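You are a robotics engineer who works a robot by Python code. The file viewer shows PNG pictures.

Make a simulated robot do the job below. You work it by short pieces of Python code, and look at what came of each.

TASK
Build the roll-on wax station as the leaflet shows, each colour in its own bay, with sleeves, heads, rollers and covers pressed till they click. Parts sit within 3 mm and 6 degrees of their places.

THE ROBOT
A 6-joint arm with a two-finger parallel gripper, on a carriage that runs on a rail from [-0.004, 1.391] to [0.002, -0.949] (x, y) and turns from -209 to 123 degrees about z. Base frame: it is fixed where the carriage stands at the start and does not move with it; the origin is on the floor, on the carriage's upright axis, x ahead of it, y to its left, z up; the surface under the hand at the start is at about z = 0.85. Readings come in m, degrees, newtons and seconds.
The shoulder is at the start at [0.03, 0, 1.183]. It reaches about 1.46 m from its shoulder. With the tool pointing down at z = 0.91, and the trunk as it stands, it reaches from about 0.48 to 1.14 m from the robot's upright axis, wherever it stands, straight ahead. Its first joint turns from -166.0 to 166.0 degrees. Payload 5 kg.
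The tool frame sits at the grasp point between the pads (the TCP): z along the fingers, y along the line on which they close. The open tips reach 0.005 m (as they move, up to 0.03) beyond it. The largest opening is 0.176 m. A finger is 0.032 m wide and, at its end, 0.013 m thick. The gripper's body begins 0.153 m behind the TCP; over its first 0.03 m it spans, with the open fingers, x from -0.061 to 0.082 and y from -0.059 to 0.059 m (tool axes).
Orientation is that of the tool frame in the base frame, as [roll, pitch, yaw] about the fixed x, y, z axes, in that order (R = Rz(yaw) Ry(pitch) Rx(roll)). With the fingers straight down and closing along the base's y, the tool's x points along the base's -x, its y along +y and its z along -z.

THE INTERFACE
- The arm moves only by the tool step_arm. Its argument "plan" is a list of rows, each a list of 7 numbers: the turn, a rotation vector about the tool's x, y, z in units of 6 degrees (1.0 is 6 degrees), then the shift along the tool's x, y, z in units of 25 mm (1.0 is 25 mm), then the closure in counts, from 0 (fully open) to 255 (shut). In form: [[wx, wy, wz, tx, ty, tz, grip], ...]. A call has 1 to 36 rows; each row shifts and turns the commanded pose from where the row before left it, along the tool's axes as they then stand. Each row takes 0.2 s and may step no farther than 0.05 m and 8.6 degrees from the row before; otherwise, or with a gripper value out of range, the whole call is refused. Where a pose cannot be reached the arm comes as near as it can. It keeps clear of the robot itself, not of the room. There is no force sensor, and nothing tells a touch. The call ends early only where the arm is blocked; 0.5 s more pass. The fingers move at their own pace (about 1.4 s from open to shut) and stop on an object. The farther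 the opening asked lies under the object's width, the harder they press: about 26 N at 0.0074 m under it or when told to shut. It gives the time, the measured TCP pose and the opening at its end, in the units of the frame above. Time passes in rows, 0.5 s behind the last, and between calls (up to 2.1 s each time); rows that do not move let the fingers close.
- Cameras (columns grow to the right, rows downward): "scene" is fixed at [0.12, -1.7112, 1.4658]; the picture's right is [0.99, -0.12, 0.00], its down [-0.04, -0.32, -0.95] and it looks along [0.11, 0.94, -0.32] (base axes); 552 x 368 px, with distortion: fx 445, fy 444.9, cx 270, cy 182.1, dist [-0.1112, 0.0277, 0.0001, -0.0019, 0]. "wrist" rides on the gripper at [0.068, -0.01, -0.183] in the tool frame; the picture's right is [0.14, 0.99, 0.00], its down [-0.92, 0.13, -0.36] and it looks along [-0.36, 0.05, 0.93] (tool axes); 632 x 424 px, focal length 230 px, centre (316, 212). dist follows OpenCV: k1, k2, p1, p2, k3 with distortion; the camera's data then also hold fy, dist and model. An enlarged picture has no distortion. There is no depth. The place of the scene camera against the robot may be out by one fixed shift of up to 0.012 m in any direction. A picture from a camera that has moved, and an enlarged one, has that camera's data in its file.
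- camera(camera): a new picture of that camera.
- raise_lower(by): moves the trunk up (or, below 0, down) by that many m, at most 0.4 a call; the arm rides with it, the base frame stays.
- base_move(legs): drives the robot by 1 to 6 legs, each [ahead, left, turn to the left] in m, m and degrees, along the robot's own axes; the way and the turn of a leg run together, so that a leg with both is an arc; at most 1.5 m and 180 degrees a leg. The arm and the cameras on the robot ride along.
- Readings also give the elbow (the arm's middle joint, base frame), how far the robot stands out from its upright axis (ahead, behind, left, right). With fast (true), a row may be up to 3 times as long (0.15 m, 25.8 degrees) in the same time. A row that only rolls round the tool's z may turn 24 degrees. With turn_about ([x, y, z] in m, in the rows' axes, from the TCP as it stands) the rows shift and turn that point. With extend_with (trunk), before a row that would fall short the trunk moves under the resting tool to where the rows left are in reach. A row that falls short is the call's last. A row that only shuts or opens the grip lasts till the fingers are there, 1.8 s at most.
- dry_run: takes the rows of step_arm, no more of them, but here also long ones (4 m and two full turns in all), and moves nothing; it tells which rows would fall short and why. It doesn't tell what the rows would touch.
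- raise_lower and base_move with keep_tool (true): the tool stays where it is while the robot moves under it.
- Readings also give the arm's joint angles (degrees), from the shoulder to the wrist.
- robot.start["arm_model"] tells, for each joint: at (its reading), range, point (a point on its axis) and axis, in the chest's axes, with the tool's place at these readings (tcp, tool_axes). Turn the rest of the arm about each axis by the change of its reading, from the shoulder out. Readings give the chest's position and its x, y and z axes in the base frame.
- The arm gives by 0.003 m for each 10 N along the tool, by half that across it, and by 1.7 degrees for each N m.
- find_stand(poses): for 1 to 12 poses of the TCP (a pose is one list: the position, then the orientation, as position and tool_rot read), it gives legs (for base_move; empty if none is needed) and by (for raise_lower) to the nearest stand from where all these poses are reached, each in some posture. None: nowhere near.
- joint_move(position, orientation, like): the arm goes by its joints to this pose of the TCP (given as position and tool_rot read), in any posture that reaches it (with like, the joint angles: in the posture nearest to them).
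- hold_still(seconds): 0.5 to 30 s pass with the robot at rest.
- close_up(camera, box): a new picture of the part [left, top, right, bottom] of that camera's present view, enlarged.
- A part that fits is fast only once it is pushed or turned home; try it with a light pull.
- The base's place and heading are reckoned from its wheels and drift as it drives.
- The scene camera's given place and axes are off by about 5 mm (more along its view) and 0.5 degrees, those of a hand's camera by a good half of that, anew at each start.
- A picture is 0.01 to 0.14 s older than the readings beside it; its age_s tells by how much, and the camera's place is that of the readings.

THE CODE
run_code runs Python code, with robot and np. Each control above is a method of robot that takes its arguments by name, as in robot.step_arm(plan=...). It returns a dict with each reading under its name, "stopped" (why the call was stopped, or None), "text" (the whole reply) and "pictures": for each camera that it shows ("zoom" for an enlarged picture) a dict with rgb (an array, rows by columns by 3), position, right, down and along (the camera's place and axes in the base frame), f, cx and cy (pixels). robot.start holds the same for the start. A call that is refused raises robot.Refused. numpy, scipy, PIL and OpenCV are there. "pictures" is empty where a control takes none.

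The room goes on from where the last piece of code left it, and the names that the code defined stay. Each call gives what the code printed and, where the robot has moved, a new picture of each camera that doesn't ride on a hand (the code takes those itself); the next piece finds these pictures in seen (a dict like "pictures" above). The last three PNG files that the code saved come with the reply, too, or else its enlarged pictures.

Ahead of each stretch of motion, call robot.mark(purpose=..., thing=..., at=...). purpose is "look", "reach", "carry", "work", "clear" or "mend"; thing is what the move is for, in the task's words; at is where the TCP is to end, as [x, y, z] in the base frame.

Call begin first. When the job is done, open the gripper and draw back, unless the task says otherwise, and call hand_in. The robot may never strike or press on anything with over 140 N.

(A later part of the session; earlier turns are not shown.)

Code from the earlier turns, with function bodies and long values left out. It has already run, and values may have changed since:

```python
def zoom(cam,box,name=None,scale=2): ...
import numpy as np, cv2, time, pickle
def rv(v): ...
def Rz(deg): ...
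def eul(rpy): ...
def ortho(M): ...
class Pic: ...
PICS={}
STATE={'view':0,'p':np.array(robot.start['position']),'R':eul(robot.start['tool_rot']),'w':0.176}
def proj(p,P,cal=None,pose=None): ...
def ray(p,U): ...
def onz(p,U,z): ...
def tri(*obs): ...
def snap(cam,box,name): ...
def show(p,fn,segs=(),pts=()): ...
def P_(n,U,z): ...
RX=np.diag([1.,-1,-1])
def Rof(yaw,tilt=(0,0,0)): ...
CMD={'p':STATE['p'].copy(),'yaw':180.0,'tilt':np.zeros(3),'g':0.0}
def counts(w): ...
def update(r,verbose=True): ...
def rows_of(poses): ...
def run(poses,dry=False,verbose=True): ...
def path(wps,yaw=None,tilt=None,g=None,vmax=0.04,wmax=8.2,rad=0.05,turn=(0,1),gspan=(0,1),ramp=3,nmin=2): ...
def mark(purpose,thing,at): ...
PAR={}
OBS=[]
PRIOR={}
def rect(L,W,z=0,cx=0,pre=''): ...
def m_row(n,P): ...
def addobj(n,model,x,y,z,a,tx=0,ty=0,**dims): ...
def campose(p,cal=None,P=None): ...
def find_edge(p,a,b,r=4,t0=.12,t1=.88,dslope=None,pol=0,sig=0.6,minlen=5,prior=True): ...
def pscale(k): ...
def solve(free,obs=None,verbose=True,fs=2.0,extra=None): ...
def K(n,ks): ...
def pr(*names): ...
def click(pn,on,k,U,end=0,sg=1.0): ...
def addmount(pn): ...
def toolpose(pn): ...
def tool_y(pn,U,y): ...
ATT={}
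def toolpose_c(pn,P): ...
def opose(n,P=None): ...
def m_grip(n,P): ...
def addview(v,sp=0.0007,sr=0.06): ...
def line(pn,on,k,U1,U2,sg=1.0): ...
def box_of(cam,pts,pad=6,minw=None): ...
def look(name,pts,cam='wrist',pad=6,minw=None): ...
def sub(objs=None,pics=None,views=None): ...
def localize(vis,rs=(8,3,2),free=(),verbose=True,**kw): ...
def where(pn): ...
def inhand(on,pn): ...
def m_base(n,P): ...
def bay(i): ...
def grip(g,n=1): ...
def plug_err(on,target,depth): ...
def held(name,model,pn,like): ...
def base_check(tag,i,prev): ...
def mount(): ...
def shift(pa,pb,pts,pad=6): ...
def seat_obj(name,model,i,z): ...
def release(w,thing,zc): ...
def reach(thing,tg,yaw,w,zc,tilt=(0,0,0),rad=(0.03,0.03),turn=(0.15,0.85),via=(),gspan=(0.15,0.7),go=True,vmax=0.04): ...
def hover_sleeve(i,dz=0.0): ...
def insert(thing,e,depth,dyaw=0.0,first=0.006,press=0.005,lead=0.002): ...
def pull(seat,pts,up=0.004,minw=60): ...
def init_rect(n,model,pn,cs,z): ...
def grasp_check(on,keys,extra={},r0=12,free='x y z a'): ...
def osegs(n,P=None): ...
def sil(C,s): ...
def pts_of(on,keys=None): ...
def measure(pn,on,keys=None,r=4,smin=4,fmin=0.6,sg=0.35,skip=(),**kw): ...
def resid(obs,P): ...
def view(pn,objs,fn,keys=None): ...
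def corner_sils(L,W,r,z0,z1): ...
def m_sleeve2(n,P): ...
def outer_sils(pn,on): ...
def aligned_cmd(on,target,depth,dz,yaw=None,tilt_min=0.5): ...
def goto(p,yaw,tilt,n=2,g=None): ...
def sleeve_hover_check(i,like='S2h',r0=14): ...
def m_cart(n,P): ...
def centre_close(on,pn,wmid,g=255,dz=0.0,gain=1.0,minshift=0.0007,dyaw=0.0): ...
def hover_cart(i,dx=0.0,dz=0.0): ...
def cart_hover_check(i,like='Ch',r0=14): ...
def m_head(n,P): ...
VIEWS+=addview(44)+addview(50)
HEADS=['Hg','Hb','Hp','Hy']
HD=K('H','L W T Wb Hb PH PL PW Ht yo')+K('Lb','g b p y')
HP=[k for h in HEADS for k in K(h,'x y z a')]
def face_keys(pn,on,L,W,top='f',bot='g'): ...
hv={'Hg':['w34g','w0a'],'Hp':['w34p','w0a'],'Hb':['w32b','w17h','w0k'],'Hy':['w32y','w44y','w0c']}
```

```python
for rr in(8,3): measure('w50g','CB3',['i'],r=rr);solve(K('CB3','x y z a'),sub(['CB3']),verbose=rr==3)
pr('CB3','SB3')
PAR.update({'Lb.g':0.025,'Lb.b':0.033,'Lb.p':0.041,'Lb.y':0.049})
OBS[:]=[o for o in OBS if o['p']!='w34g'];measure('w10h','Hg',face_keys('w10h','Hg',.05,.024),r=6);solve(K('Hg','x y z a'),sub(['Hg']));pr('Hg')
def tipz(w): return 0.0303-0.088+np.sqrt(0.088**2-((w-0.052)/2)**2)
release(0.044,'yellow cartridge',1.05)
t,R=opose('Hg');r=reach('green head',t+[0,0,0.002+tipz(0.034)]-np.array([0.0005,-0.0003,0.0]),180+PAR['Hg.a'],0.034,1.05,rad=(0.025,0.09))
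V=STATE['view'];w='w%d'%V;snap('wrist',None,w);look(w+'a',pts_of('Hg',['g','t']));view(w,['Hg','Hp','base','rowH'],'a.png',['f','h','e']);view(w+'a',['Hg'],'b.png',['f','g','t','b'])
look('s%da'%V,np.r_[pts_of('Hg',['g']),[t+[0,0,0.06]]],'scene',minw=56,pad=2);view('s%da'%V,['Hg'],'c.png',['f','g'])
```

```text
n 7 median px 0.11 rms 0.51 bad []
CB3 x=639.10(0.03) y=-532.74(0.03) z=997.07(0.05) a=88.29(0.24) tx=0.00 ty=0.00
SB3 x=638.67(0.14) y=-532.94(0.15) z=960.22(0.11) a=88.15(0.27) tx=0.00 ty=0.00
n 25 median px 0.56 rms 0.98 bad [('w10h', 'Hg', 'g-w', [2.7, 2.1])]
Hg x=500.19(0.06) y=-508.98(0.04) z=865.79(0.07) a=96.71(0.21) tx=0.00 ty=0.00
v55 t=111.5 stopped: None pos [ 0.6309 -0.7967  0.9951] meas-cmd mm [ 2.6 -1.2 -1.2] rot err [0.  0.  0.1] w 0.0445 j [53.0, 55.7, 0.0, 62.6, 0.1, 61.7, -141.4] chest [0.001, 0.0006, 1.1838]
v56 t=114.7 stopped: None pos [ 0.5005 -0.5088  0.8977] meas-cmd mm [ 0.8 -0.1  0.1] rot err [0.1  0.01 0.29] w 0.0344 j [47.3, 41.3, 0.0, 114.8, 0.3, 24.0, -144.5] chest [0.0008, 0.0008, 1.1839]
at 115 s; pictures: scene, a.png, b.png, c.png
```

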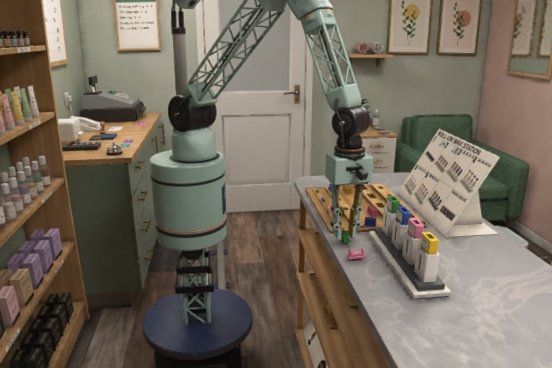

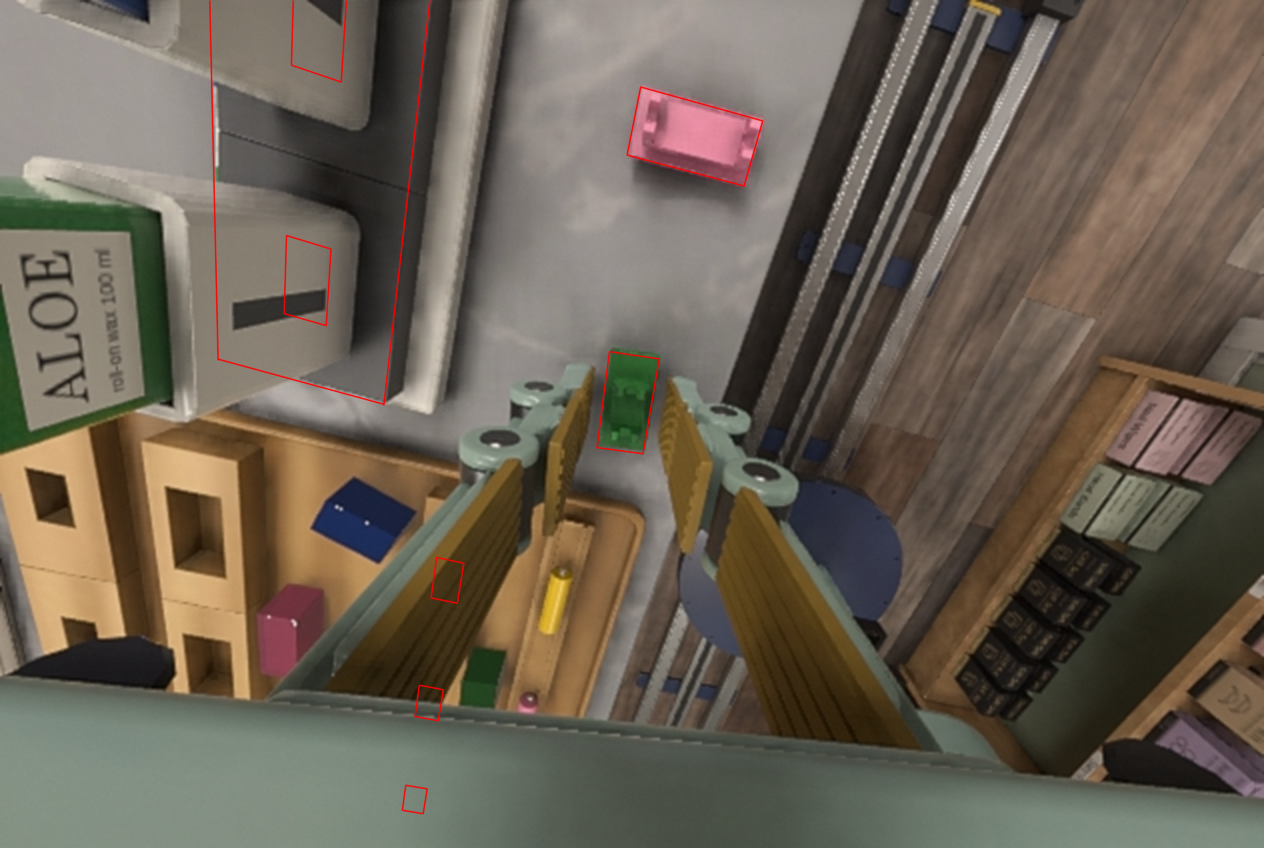

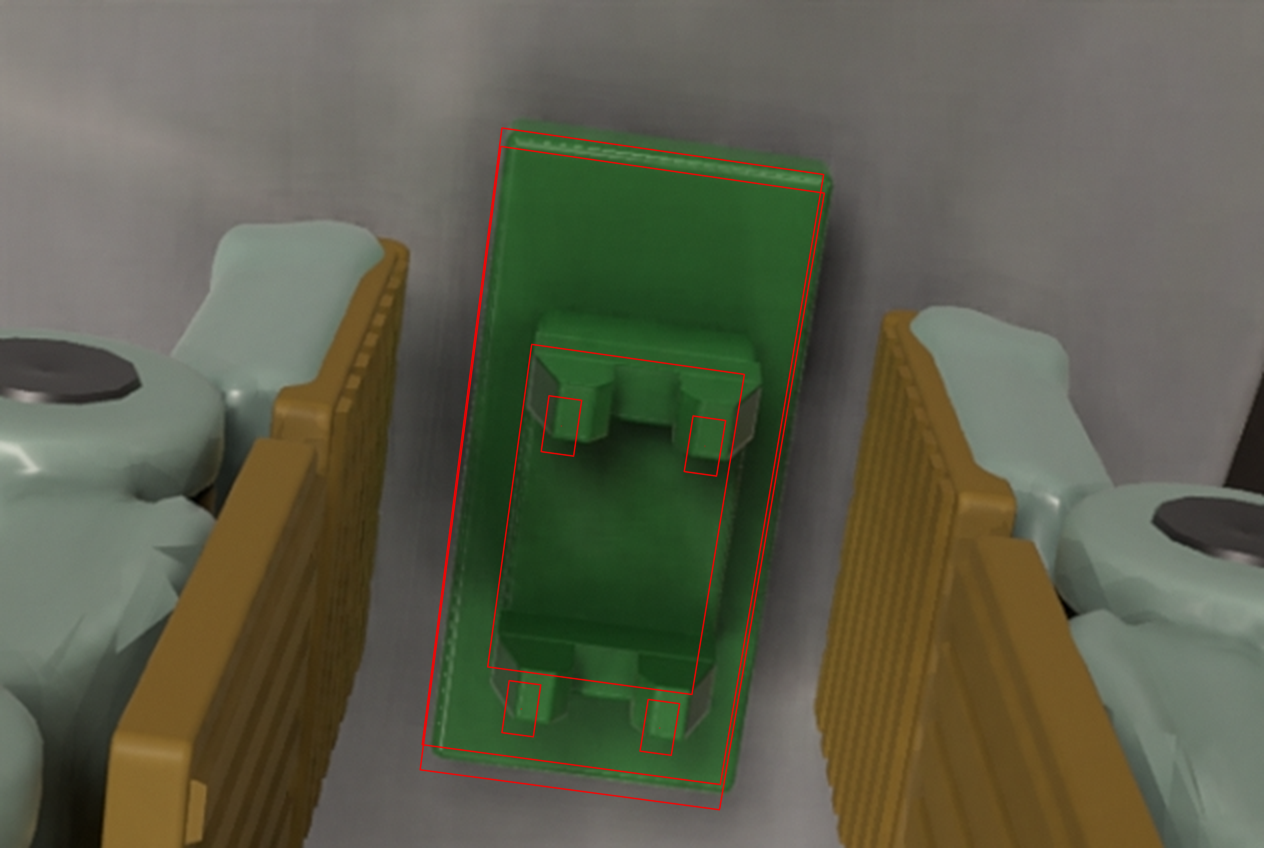

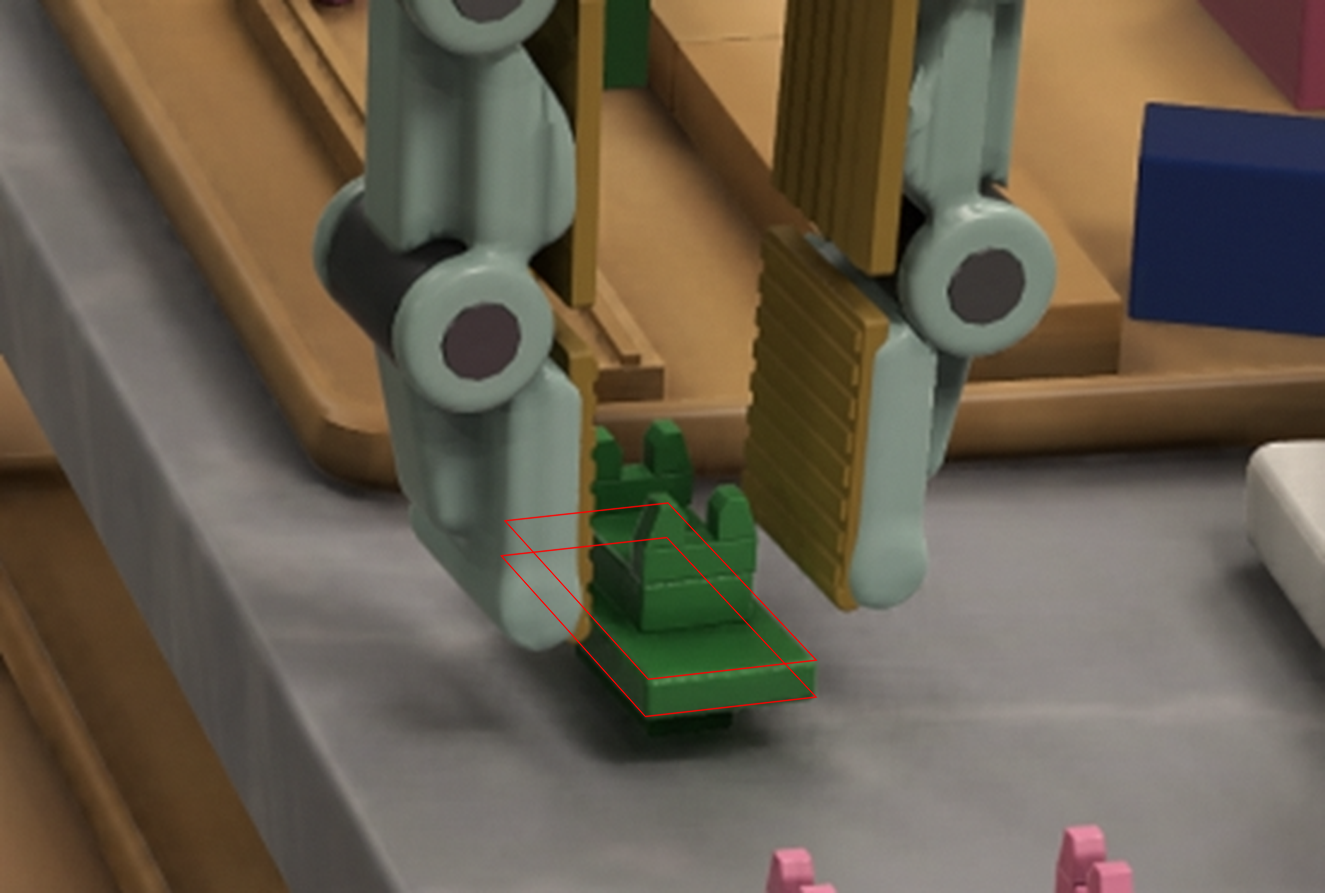

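```python
for n_,box in [('w56p',[295,35,400,105]),('w56b',[125,230,230,345]),('w56r',[225,275,330,365]),('w56h',[0,225,130,310])]: snap('wrist',box,n_)
localize({'w56h':{'rowC':['h0'],'rowS':['h0']},'w56p':{'Hp':face_keys('w56p','Hp',.05,.024)}},rs=(8,3,2))
OBS[:]=[o for o in OBS if o['p']!='w10h']
for rr in(10,4,2):
    m=measure('w56a','Hg',face_keys('w56a','Hg',.05,.024),r=rr,prior=rr<10);solve(K('Hg','x y z a')+addview(56),sub(['Hg'])+[o for o in sub(views=[56]) if o['o']!='Hg'],fs=5,verbose=rr==2)
print(m)
addobj('G56',m_grip,0,0,0,0,w=0.0344,tip=0.03);ATT['G56']='w56';PRIOR['G56.w']=(0.0344,0.0003)
for pn,k,U,sg in [('s56a','dlRf',(481,341),.6),('s56a','dlLf',(986,286),.6)]: click(pn,'G56',k,U,sg=sg)
line('w56a','G56','tipL',(408,275),(376,560));line('w56a','G56','tipR',(882,330),(818,690))
solve(K('Hg','x y z a')+addview(56)+K('G56','w tip'),sub(['Hg','G56'])+[o for o in sub(views=[56]) if o['o'] not in('Hg','G56')]);pr('Hg','G56','v56');where('w56');inhand('Hg','w56')
def in_hand_x(pn,wpn,U,x):
    t,R=toolpose_c(wpn,PAR);R=R@RX;C,d=ray(pn,U);C=R.T@(C-t);d=R.T@d;return np.round(1000*(C+d*(x-C[0])/d[0]),1)
for U in[(580,641),(850,610),(540,650),(884,607)]:print(in_hand_x('s56a','w56',U,0.0148))
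view('w56a',['Hg','G56'],'b.png',['f','g','t','b']);view('s56a',['Hg','G56'],'c.png',['f','g','tip','side'])
```

```text
n 12 median px 0.28 rms 0.65 bad [('w56p', 'Hp', 'f-l', [2.5, 1.0])]
v56 0=2.48(0.70) 1=1.30(0.47) 2=0.33(0.16) 3=0.73(0.11) 4=0.26(0.18) 5=1.10(0.13)
n 38 median px 0.39 rms 0.75 bad [('w56p', 'Hp', 'f-l', [2.0, 0.4])]
['f+w', 'f-w', 'f+l', 'g-l']
n 42 median px 0.4 rms 0.74 bad [('w56p', 'Hp', 'f-l', [2.7, 1.2])]
Hg x=500.11(0.04) y=-508.99(0.06) z=865.85(0.07) a=97.03(0.14) tx=0.00 ty=0.00
G56 x=0.00 y=0.00 z=0.00 a=0.00 tx=0.00 ty=0.00 w=34.21(0.13) tip=30.28(0.18)
v56 0=2.39(0.66) 1=1.36(0.42) 2=0.27(0.15) 3=0.73(0.09) 4=0.29(0.17) 5=1.14(0.11)
w56 tool [ 500.7 -510.2  897.2] minus cmd [ 1.1 -1.5 -0.4] rot [ 0.23 -0.01  0.24]
Hg in hand frame mm [ -1.1  -0.5 -31.4] yaw -179.92 tilt [-0.04 -0.22]
[ 14.8 -18.3 -29.5]
[ 14.8  19.8 -29.5]
[ 14.8 -23.8 -30.1]
[ 14.8  24.6 -29.6]
at 115 s; pictures: b.png, c.png
```

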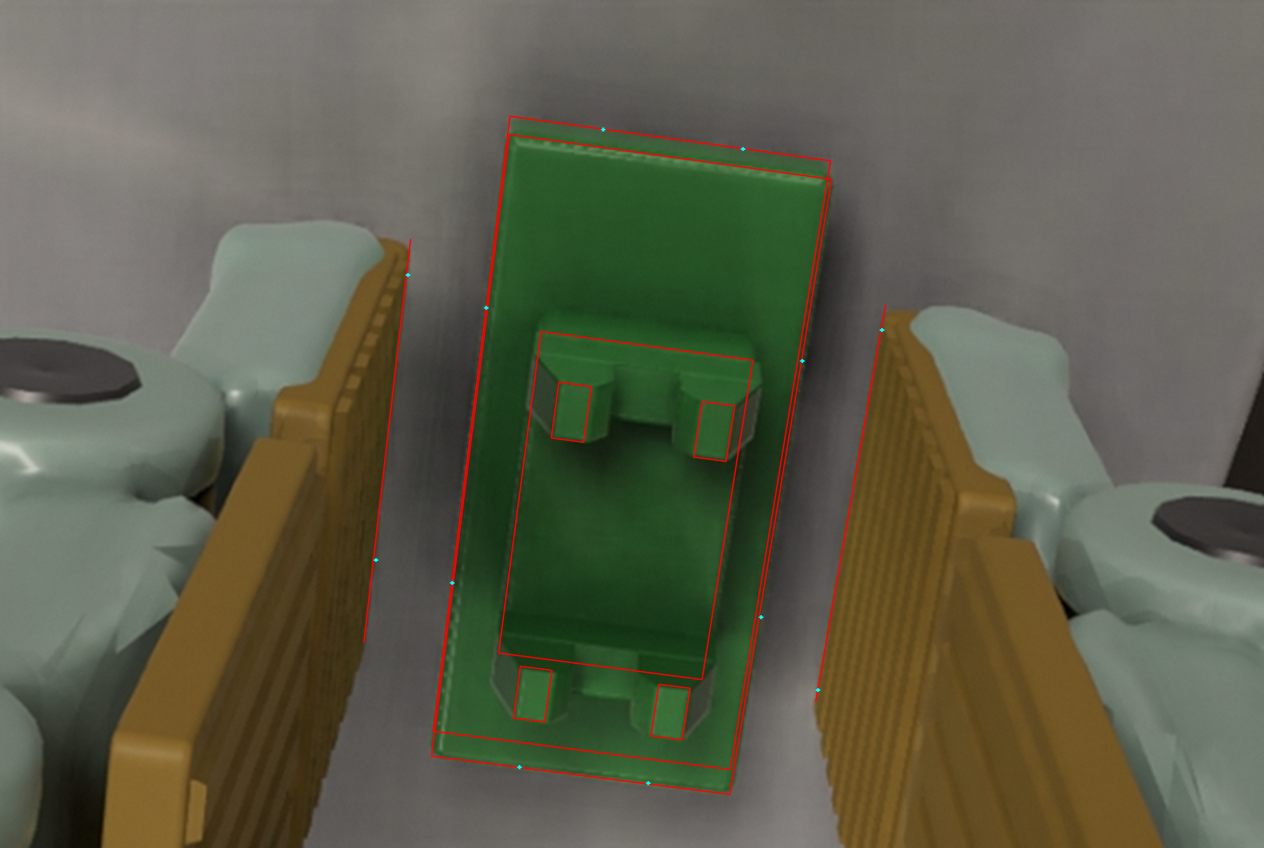

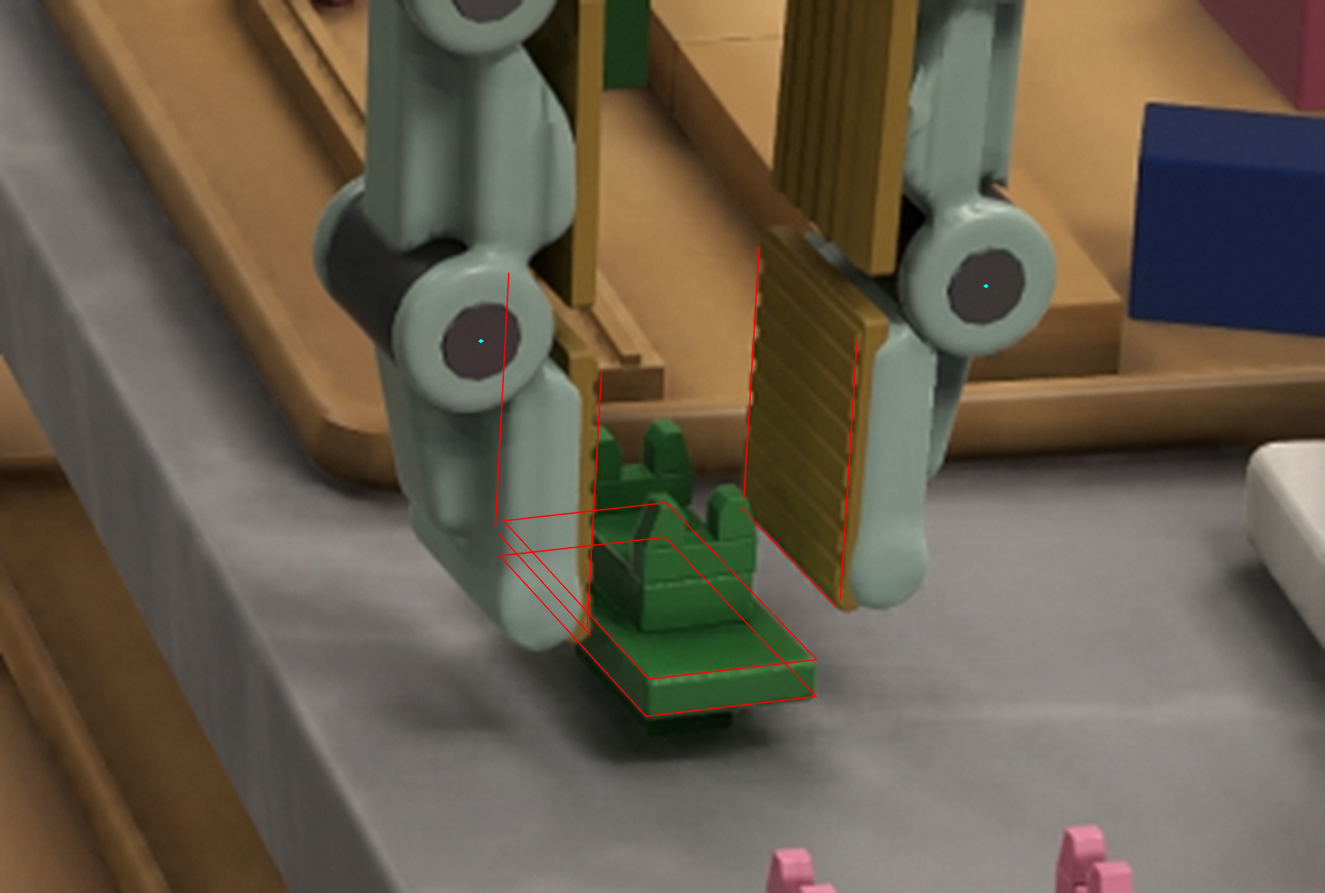

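```python
VIEWS+=addview(56)
r=centre_close('Hg','w56',0.022,dz=-0.0012)
def hover_head(i,hx=0.0,hz=-0.030,gap=0.004):
    c=opose('CB%d'%i)[0];return c+[0,hx,gap+0.0146-hz]-np.array([0.0014,-0.0006,0.0])
tg=hover_head(3,hx=-0.0011,hz=-0.0302);r=reach('green head',tg,268.05,None,1.062,rad=(0.06,0.014),turn=(0.2,0.85))
V=STATE['view'];w='w%d'%V;snap('wrist',None,w);n='Hg%d'%V;addobj(n,m_head,-0.0011,0,-0.0302,0);ATT[n]=w
look(w+'a',pts_of(n,['g','t']));look(w+'b',pts_of('CB2',['o']));look('s%da'%V,np.r_[pts_of('CB3',['o']),[opose('CB3')[0]+[0,0,0.04]]],'scene',minw=56,pad=2)
view(w+'a',[n,'CB3'],'a.png',['f','g','t','o']);view(w+'b',['CB2'],'b.png',['i','o']);view('s%da'%V,[n,'CB3'],'c.png',['g','p','i'])
```

```text
v57 t=115.6 stopped: None pos [ 0.5    -0.5092  0.8955] meas-cmd mm [ 0.8 -0.5 -0.9] rot err [ 0.11 -0.09  0.29] w 0.0159 j [47.3, 41.4, 0.0, 114.8, 0.3, 23.9, -144.6] chest [0.0009, 0.0006, 1.1838]
v58 t=118.1 stopped: None pos [ 0.6384 -0.5322  1.0452] meas-cmd mm [ 0.7  1.  -0.7] rot err [0.   0.   0.55] w 0.0159 j [41.2, 38.0, 0.0, 95.2, 0.0, 46.9, -129.8] chest [0.0008, 0.0007, 1.1838]
at 118 s; pictures: scene, a.png, b.png, c.png
```

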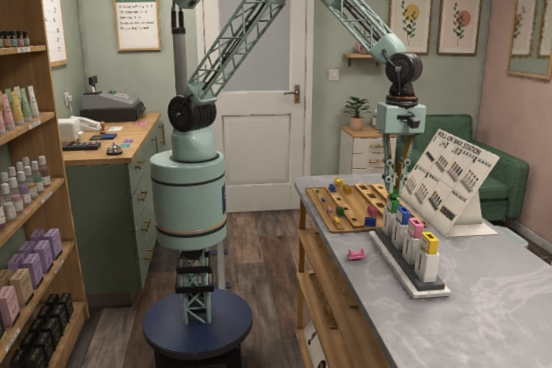

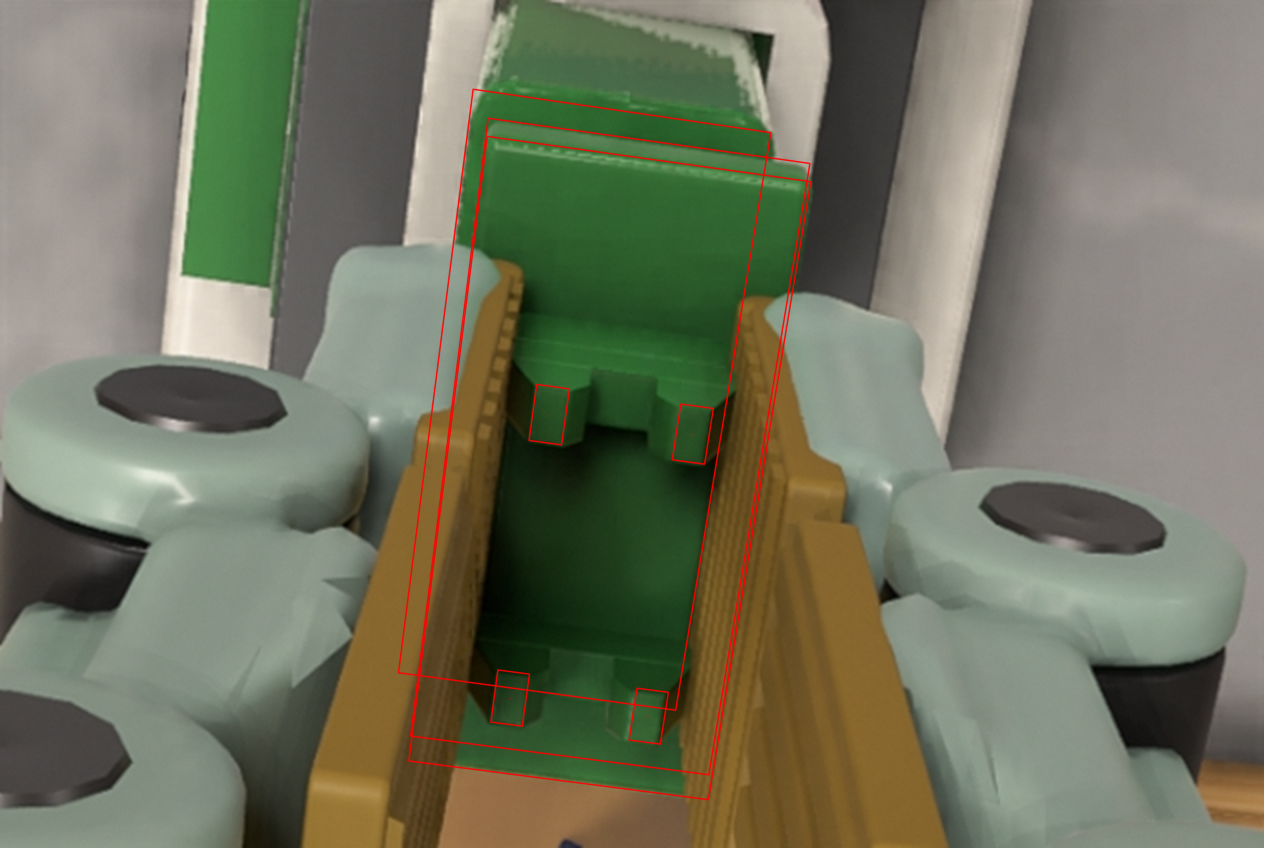

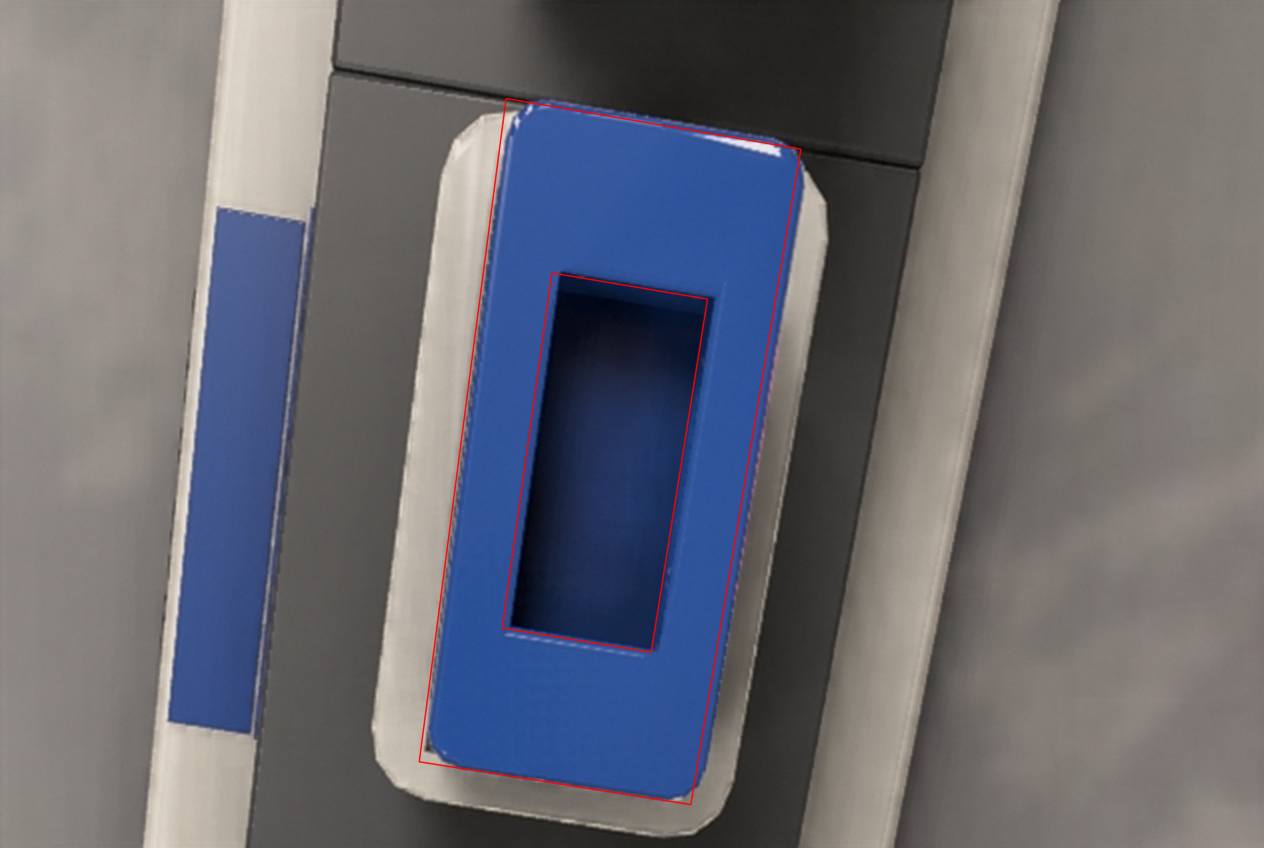

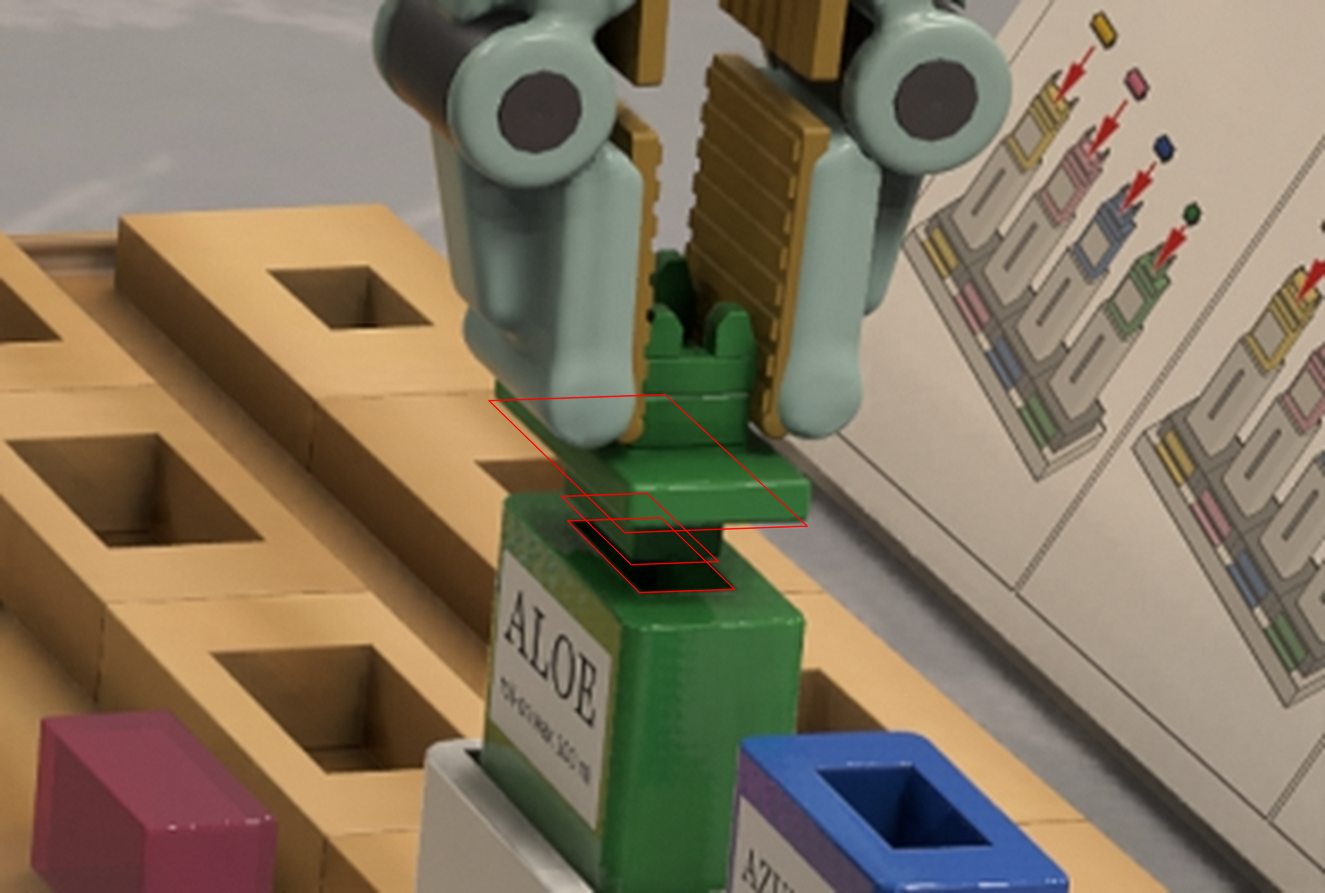

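```python
CBS=['CB%d'%i for i in range(4)]
for c in CBS:
    s=c.replace('CB','SB');b=bay(int(c[2]))
    for k,v in dict(x=(b[0]-0.0002,0.0005),y=(b[1]-0.0002,0.0005),z=(0.997,0.0002),a=(88.15,0.6)).items():PRIOR[c+'.'+k]=v
def hpri(n,hx,hz):
    for k,v in dict(x=(hx,0.001),z=(hz,0.001),y=(0,0.0006),a=(0,0.6),tx=(0,1.5),ty=(0,1.5)).items():PRIOR[n+'.'+k]=v
hpri(n,-0.0011,-0.0302)
look('w58c',pts_of('SB3',['o-l']),minw=100);look('w58e',pts_of('CB1',['o']))
localize({'w58b':{'CB2':['i'],'base':['e2']},'w58c':{'SB3':['b-l'],'base':['e3']}},rs=(8,3,2),free=K('CB2','x y a'))
print(measure('s58a','CB2',['i'],r=3),measure('s58a','CB3',['i-l','i+w'],r=2))
for rr in(5,2):
    m=measure('w58a',n,['g+l'],r=rr,smin=2.5)+measure('w58a',n,['f-l'],r=rr,t0=.2,t1=.8,smin=2.5)+measure('w58a',n,['f-w'],r=rr,t0=.85,t1=.98,smin=2.5)+measure('w58a',n,['f+w'],r=rr,t0=.02,t1=.15,smin=2)
    m+=measure('s58a',n,['g+l','p+l','q+w','q+l','v+w'],r=rr-1,smin=2,minlen=4)
    ob=sub(views=[58])+sub(pics=['s58a'])+sub(['CB3'],pics=['w50g','sC3']);res=solve(addview(58)+K(n,'x y z a tx ty')+K('CB2','x y z a')+K('CB3','x y z a'),ob)
print(m);pr(n,'CB2','CB3','v58');where('w58');e=plug_err(n,opose('CB3')[0],PAR['H.T']+PAR['H.PH'])
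view('w58a',[n,'CB3'],'a.png',['f','g','t','o']);view('w58c',[n,'CB3','SB3','base'],'b.png',['b-l','o-l','g+l','e3']);view('s58a',[n,'CB3','CB2'],'c.png',['g+l','p','q','i','v+w'])
```

```text
n 9 median px 0.5 rms 0.46 bad []
v58 0=0.32(0.91) 1=0.15(0.91) 2=0.20(0.69) 3=0.17(0.32) 4=0.55(0.32) 5=-1.55(0.29)
['i+w', 'i-l', 'i-w', 'i+l'] ['i+w', 'i-l']
n 29 median px 0.25 rms 0.6 bad [('w58b', 'base', 'e2-w', [1.8, 1.6]), ('w58c', 'base', 'e3-w', [1.5, 1.4]), ('sC3', 'CB3', 'i+l', [-1.4, -1.4])]
n 30 median px 0.27 rms 0.56 bad [('w58b', 'base', 'e2-w', [1.6, 1.5]), ('w58c', 'base', 'e3-w', [1.4, 1.3]), ('sC3', 'CB3', 'i+l', [-1.4, -1.4])]
['g+l', 'f-l', 'f-w', 'f+w', 'v+w', 'p+l', 'q+w', 'q+l']
Hg58 x=-1.07(0.07) y=-0.08(0.09) z=-29.34(0.24) a=0.06(0.26) tx=-1.01(0.43) ty=-2.27(0.30)
CB2 x=635.81(0.07) y=-620.14(0.12) z=997.21(0.07) a=88.19(0.25) tx=0.00 ty=0.00
CB3 x=639.13(0.03) y=-532.72(0.03) z=997.11(0.04) a=88.25(0.23) tx=0.00 ty=0.00
v58 0=0.62(0.84) 1=1.64(0.63) 2=0.65(0.68) 3=0.85(0.21) 4=0.36(0.29) 5=-0.91(0.26)
w58 tool [ 637.5 -533.9 1044.9] minus cmd [-0.2 -0.6 -1. ] rot [0.01 0.09 0.54]
lower end minus target mm [-2.02 -0.65  3.88] yaw 88.67 tilt [-2.24  1.16]
at 118 s; pictures: a.png, b.png, c.png
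```

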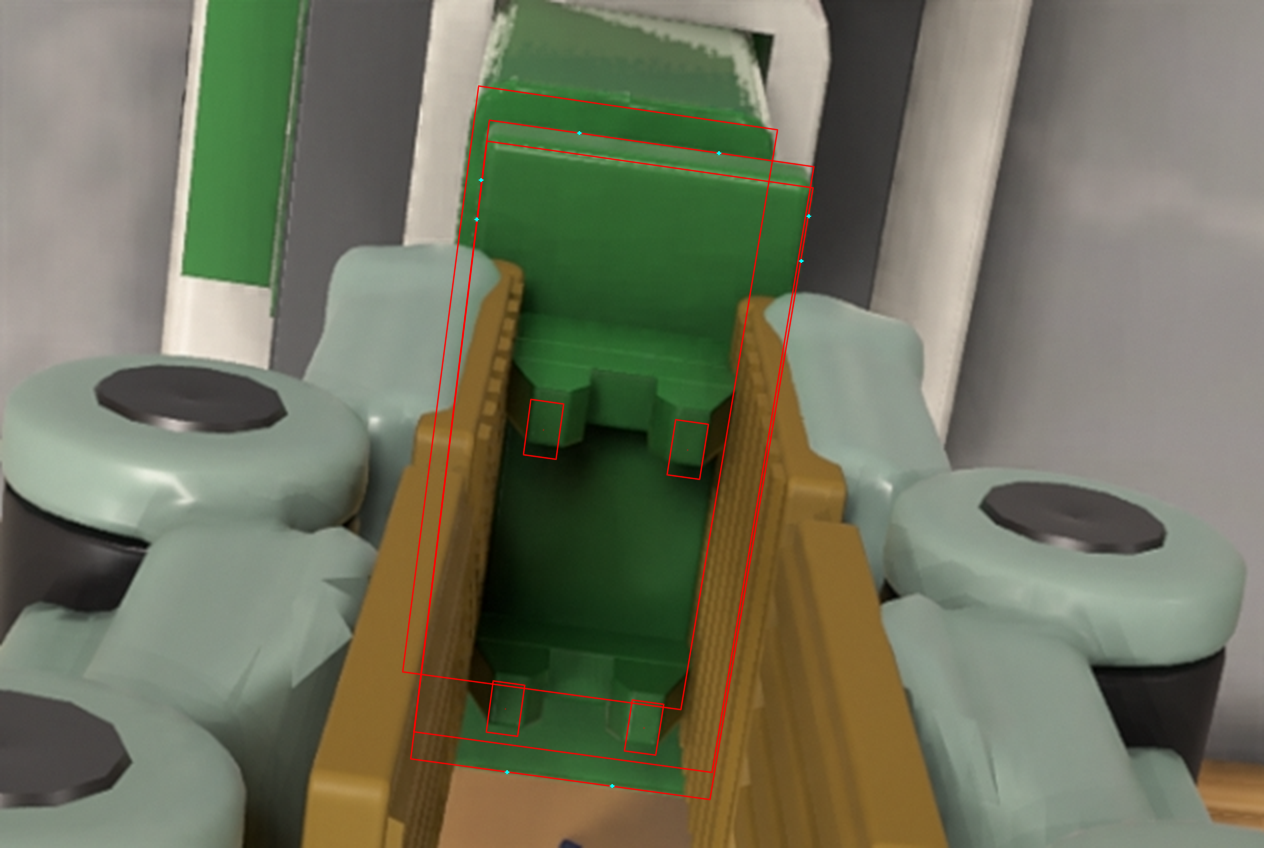

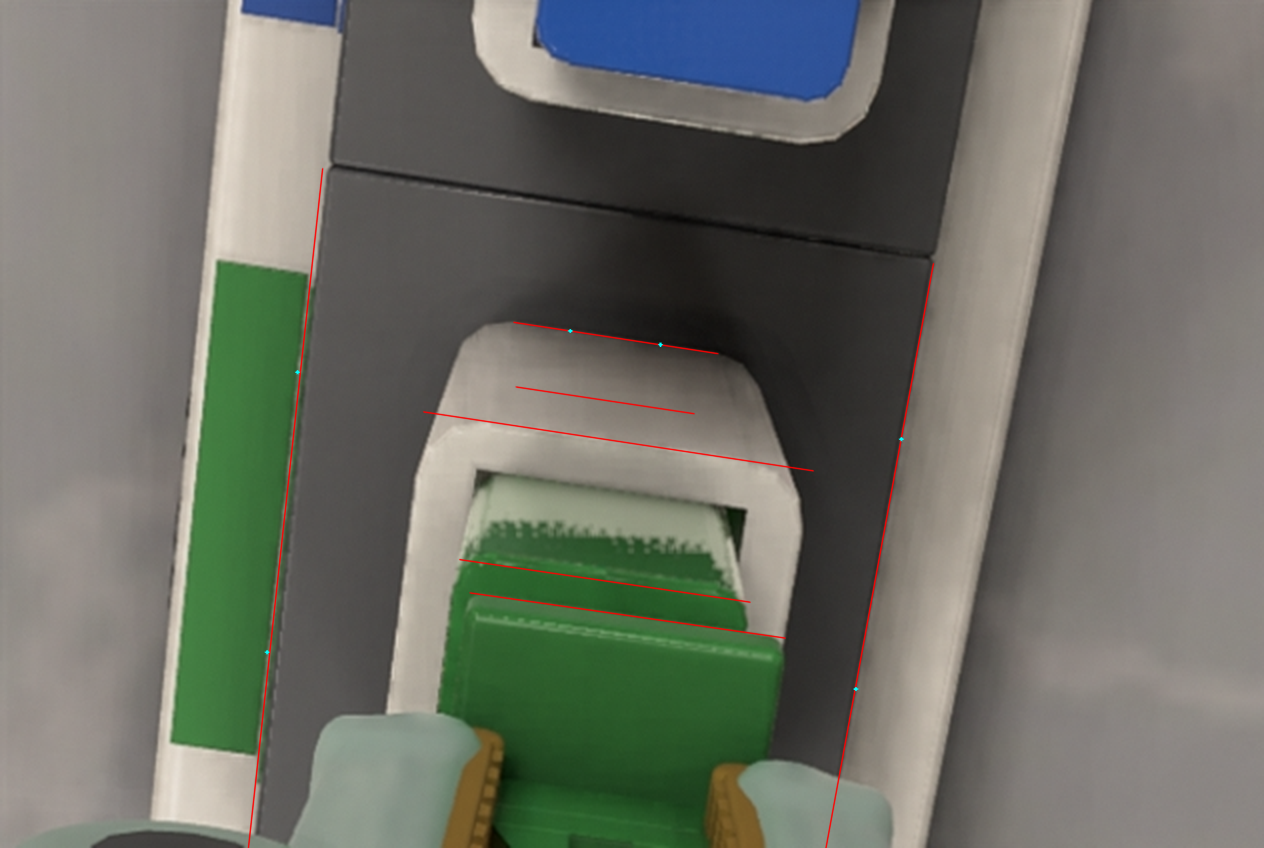

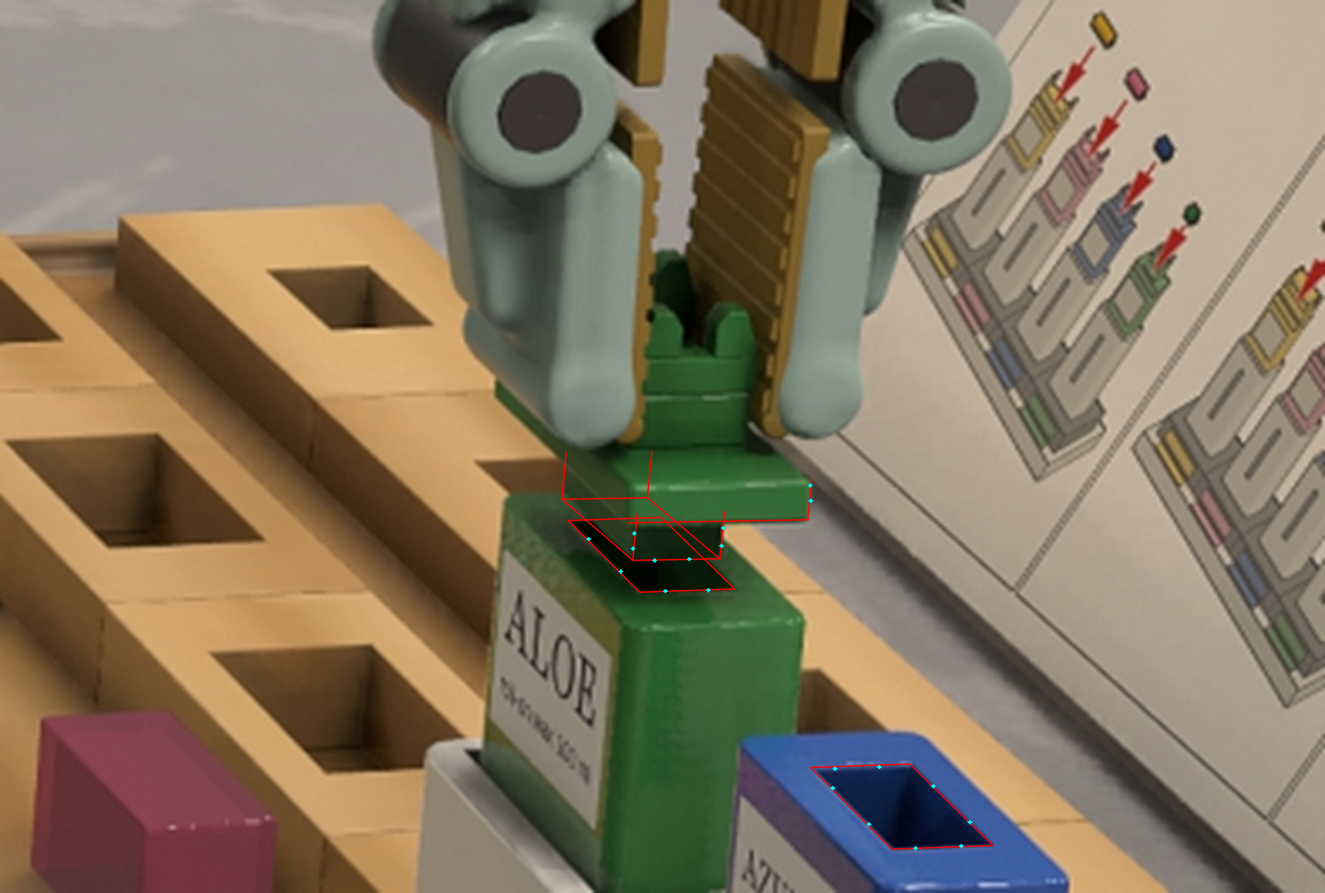

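```python
for k,U in [('t++c',(550,417)),('t+-c',(692,436)),('t-+c',(511,699)),('t--c',(648,718))]: click('w58a',n,k,U,sg=0.7)
for o in OBS:
    if o['o']=='base' and o['k'][0]=='e' and PICS[o['p']].view==58:o['sg']=1.5
PRIOR[n+'.tx']=(0,0.7);PRIOR[n+'.ty']=(0,0.5)
ob=sub(views=[58])+sub(pics=['s58a'])+sub(['CB3'],pics=['w50g','sC3']);res=solve(addview(58)+K(n,'x y z a tx ty')+K('CB2','x y z a')+K('CB3','x y z a'),ob)
print([(o['p'],o['o'],o['k'],np.round(x,1).tolist()) for o,x in zip(ob,res) if np.abs(x).max()>0.6])
pr(n,'CB2','CB3','v58');where('w58');e=plug_err(n,opose('CB3')[0],PAR['H.T']+PAR['H.PH'])
view('w58a',[n,'CB3'],'a.png',['f','g','t','o'])
```

```text
n 34 median px 0.21 rms 0.85 bad [('w58a', 'Hg58', 'f+w', [1.9, 1.6]), ('sC3', 'CB3', 'i+l', [-1.4, -1.4])]
[('w58b', 'base', 'e2-w', [2.9, 2.8]), ('w58c', 'base', 'e3-w', [2.9, 2.9]), ('w58a', 'Hg58', 'f+w', [1.9, 1.6]), ('w58a', 'Hg58', 't+-c', [0.5, 0.7]), ('s58a', 'CB2', 'i+l', [-0.6, -0.7]), ('s58a', 'CB3', 'i+w', [-0.7, -0.6]), ('s58a', 'Hg58', 'v+w', [0.3, -0.7]), ('sC3', 'CB3', 'i+l', [-1.4, -1.4])]
Hg58 x=-1.28(0.08) y=-0.17(0.06) z=-30.57(0.21) a=-0.13(0.18) tx=-0.40(0.22) ty=-0.38(0.13)
CB2 x=635.87(0.08) y=-620.41(0.12) z=997.25(0.07) a=88.16(0.23) tx=0.00 ty=0.00
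CB3 x=639.13(0.03) y=-532.72(0.03) z=997.11(0.04) a=88.25(0.23) tx=0.00 ty=0.00
v58 0=0.74(0.86) 1=1.01(0.81) 2=0.21(0.90) 3=0.84(0.22) 4=0.15(0.30) 5=0.52(0.20)
w58 tool [ 637.6 -534.1 1046.4] minus cmd [-0.1 -0.8  0.5] rot [0.01 0.05 0.51]
lower end minus target mm [-1.78 -0.14  4.08] yaw 88.43 tilt [-0.36  0.47]
at 118 s; pictures: a.png
```

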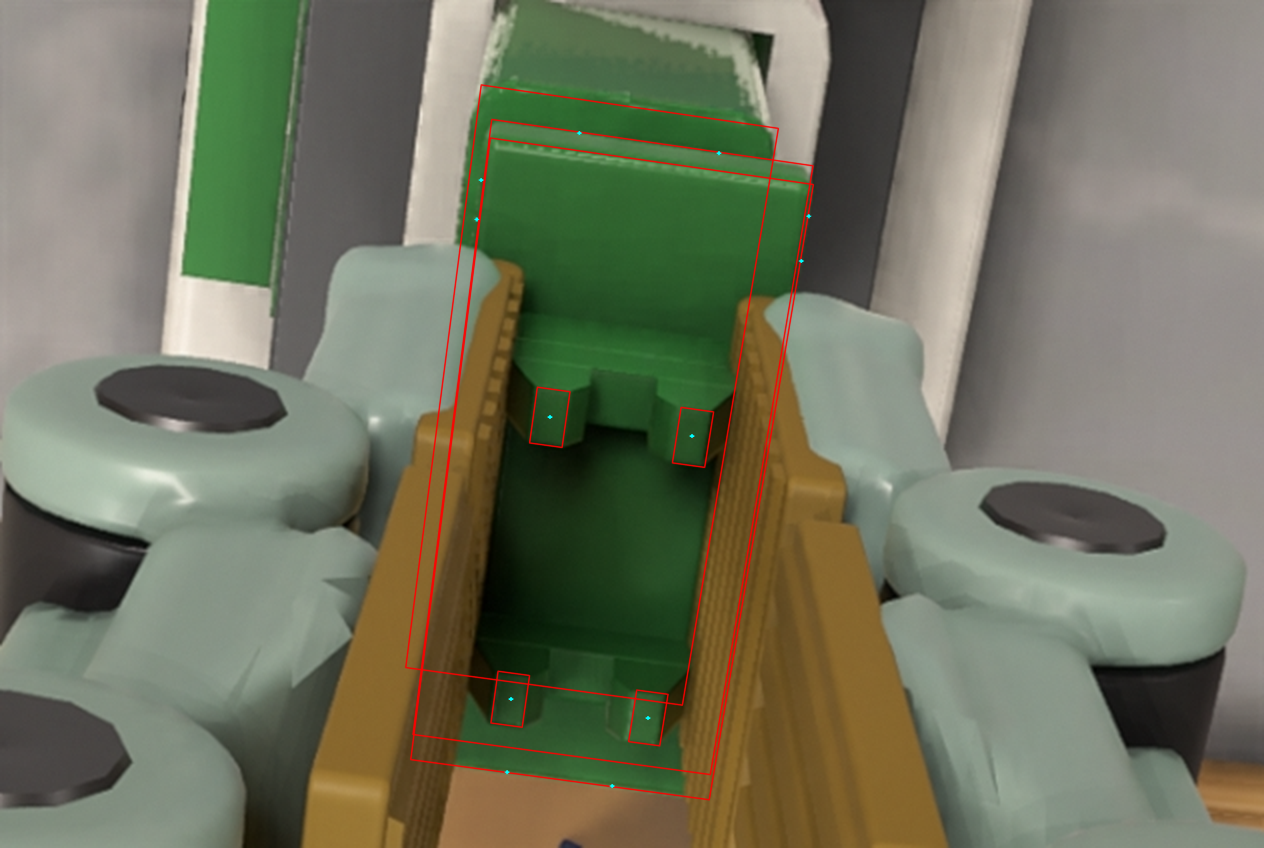

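```python
HD_=PAR['H.T']+PAR['H.PH']
r=run(goto(CMD['p']-np.array([-0.00185,-0.00015,e[2]-0.0013]),CMD['yaw']-0.3,CMD['tilt'],n=2))
def head_recheck(i,prev,col):
    V=STATE['view'];w='w%d'%V;snap('wrist',None,w);n='H%s%d'%(col,V);addobj(n,m_head,*[PAR[prev+'.'+k] for k in 'x y z a tx ty'.split()]);ATT[n]=w;C='CB%d'%i;sn='s%da'%V
    look(w+'a',pts_of(n,['g','t']));look(sn,np.r_[pts_of(C,['o']),[opose(C)[0]+[0,0,0.04]]],'scene',minw=56,pad=2);look(w+'c',pts_of('SB%d'%i,['o-l']),minw=100)
    vis={w+'c':{'SB%d'%i:['i-l']}}
    if i>0: look(w+'b',pts_of('CB%d'%(i-1),['o']));vis[w+'b']={'CB%d'%(i-1):['i']}
    else: vis[w+'c']['base']=['end-','e0']
    localize(vis,rs=(8,3,2));plug_err(n,opose(C)[0],HD_)
    m=measure(sn,n,['g+l','p+l','q+w','q+l','v+w'],r=2.5,smin=2,minlen=4)
    ob=sub(views=[V])+sub(pics=[sn]);res=solve(addview(V),ob);print(m,[(o['p'],o['o'],o['k'],np.round(x,1).tolist()) for o,x in zip(ob,res) if np.abs(x).max()>0.6])
    where(w);e=plug_err(n,opose(C)[0],HD_);view(w+'a',[n,C],'a.png',['f','g','t','o']);view(sn,[n,C],'c.png',['g+l','p','q','i','v+w']);return n,e
n,e=head_recheck(3,n,'g')
```

```text
v59 t=118.8 stopped: None pos [ 0.6404 -0.5342  1.0425] meas-cmd mm [ 0.8 -1.1 -0.6] rot err [ 0.1  -0.    0.35] w 0.0159 j [41.2, 38.2, 0.0, 95.1, 0.0, 46.7, -129.2] chest [0.0011, 0.0005, 1.1838]
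n 5 median px 0.07 rms 0.13 bad []
v59 0=1.16(0.90) 1=0.14(0.99) 2=-0.07(1.01) 3=-0.28(0.23) 4=0.66(0.22) 5=1.25(0.21)
lower end minus target mm [-0.13 -0.58  1.27] yaw 87.99 tilt [-0.38  0.43]
n 9 median px 0.19 rms 0.27 bad []
['v+w', 'p+l', 'q+w', 'q+l'] [('s59a', 'Hg59', 'q+w', [0.3, 0.8])]
w59 tool [ 639.3 -534.4 1043.8] minus cmd [-0.3 -1.4  0.7] rot [-0.04  0.02  0.36]
lower end minus target mm [-0.1  -0.57  1.51] yaw 87.98 tilt [-0.41  0.43]
at 119 s; pictures: scene, a.png, c.png
```

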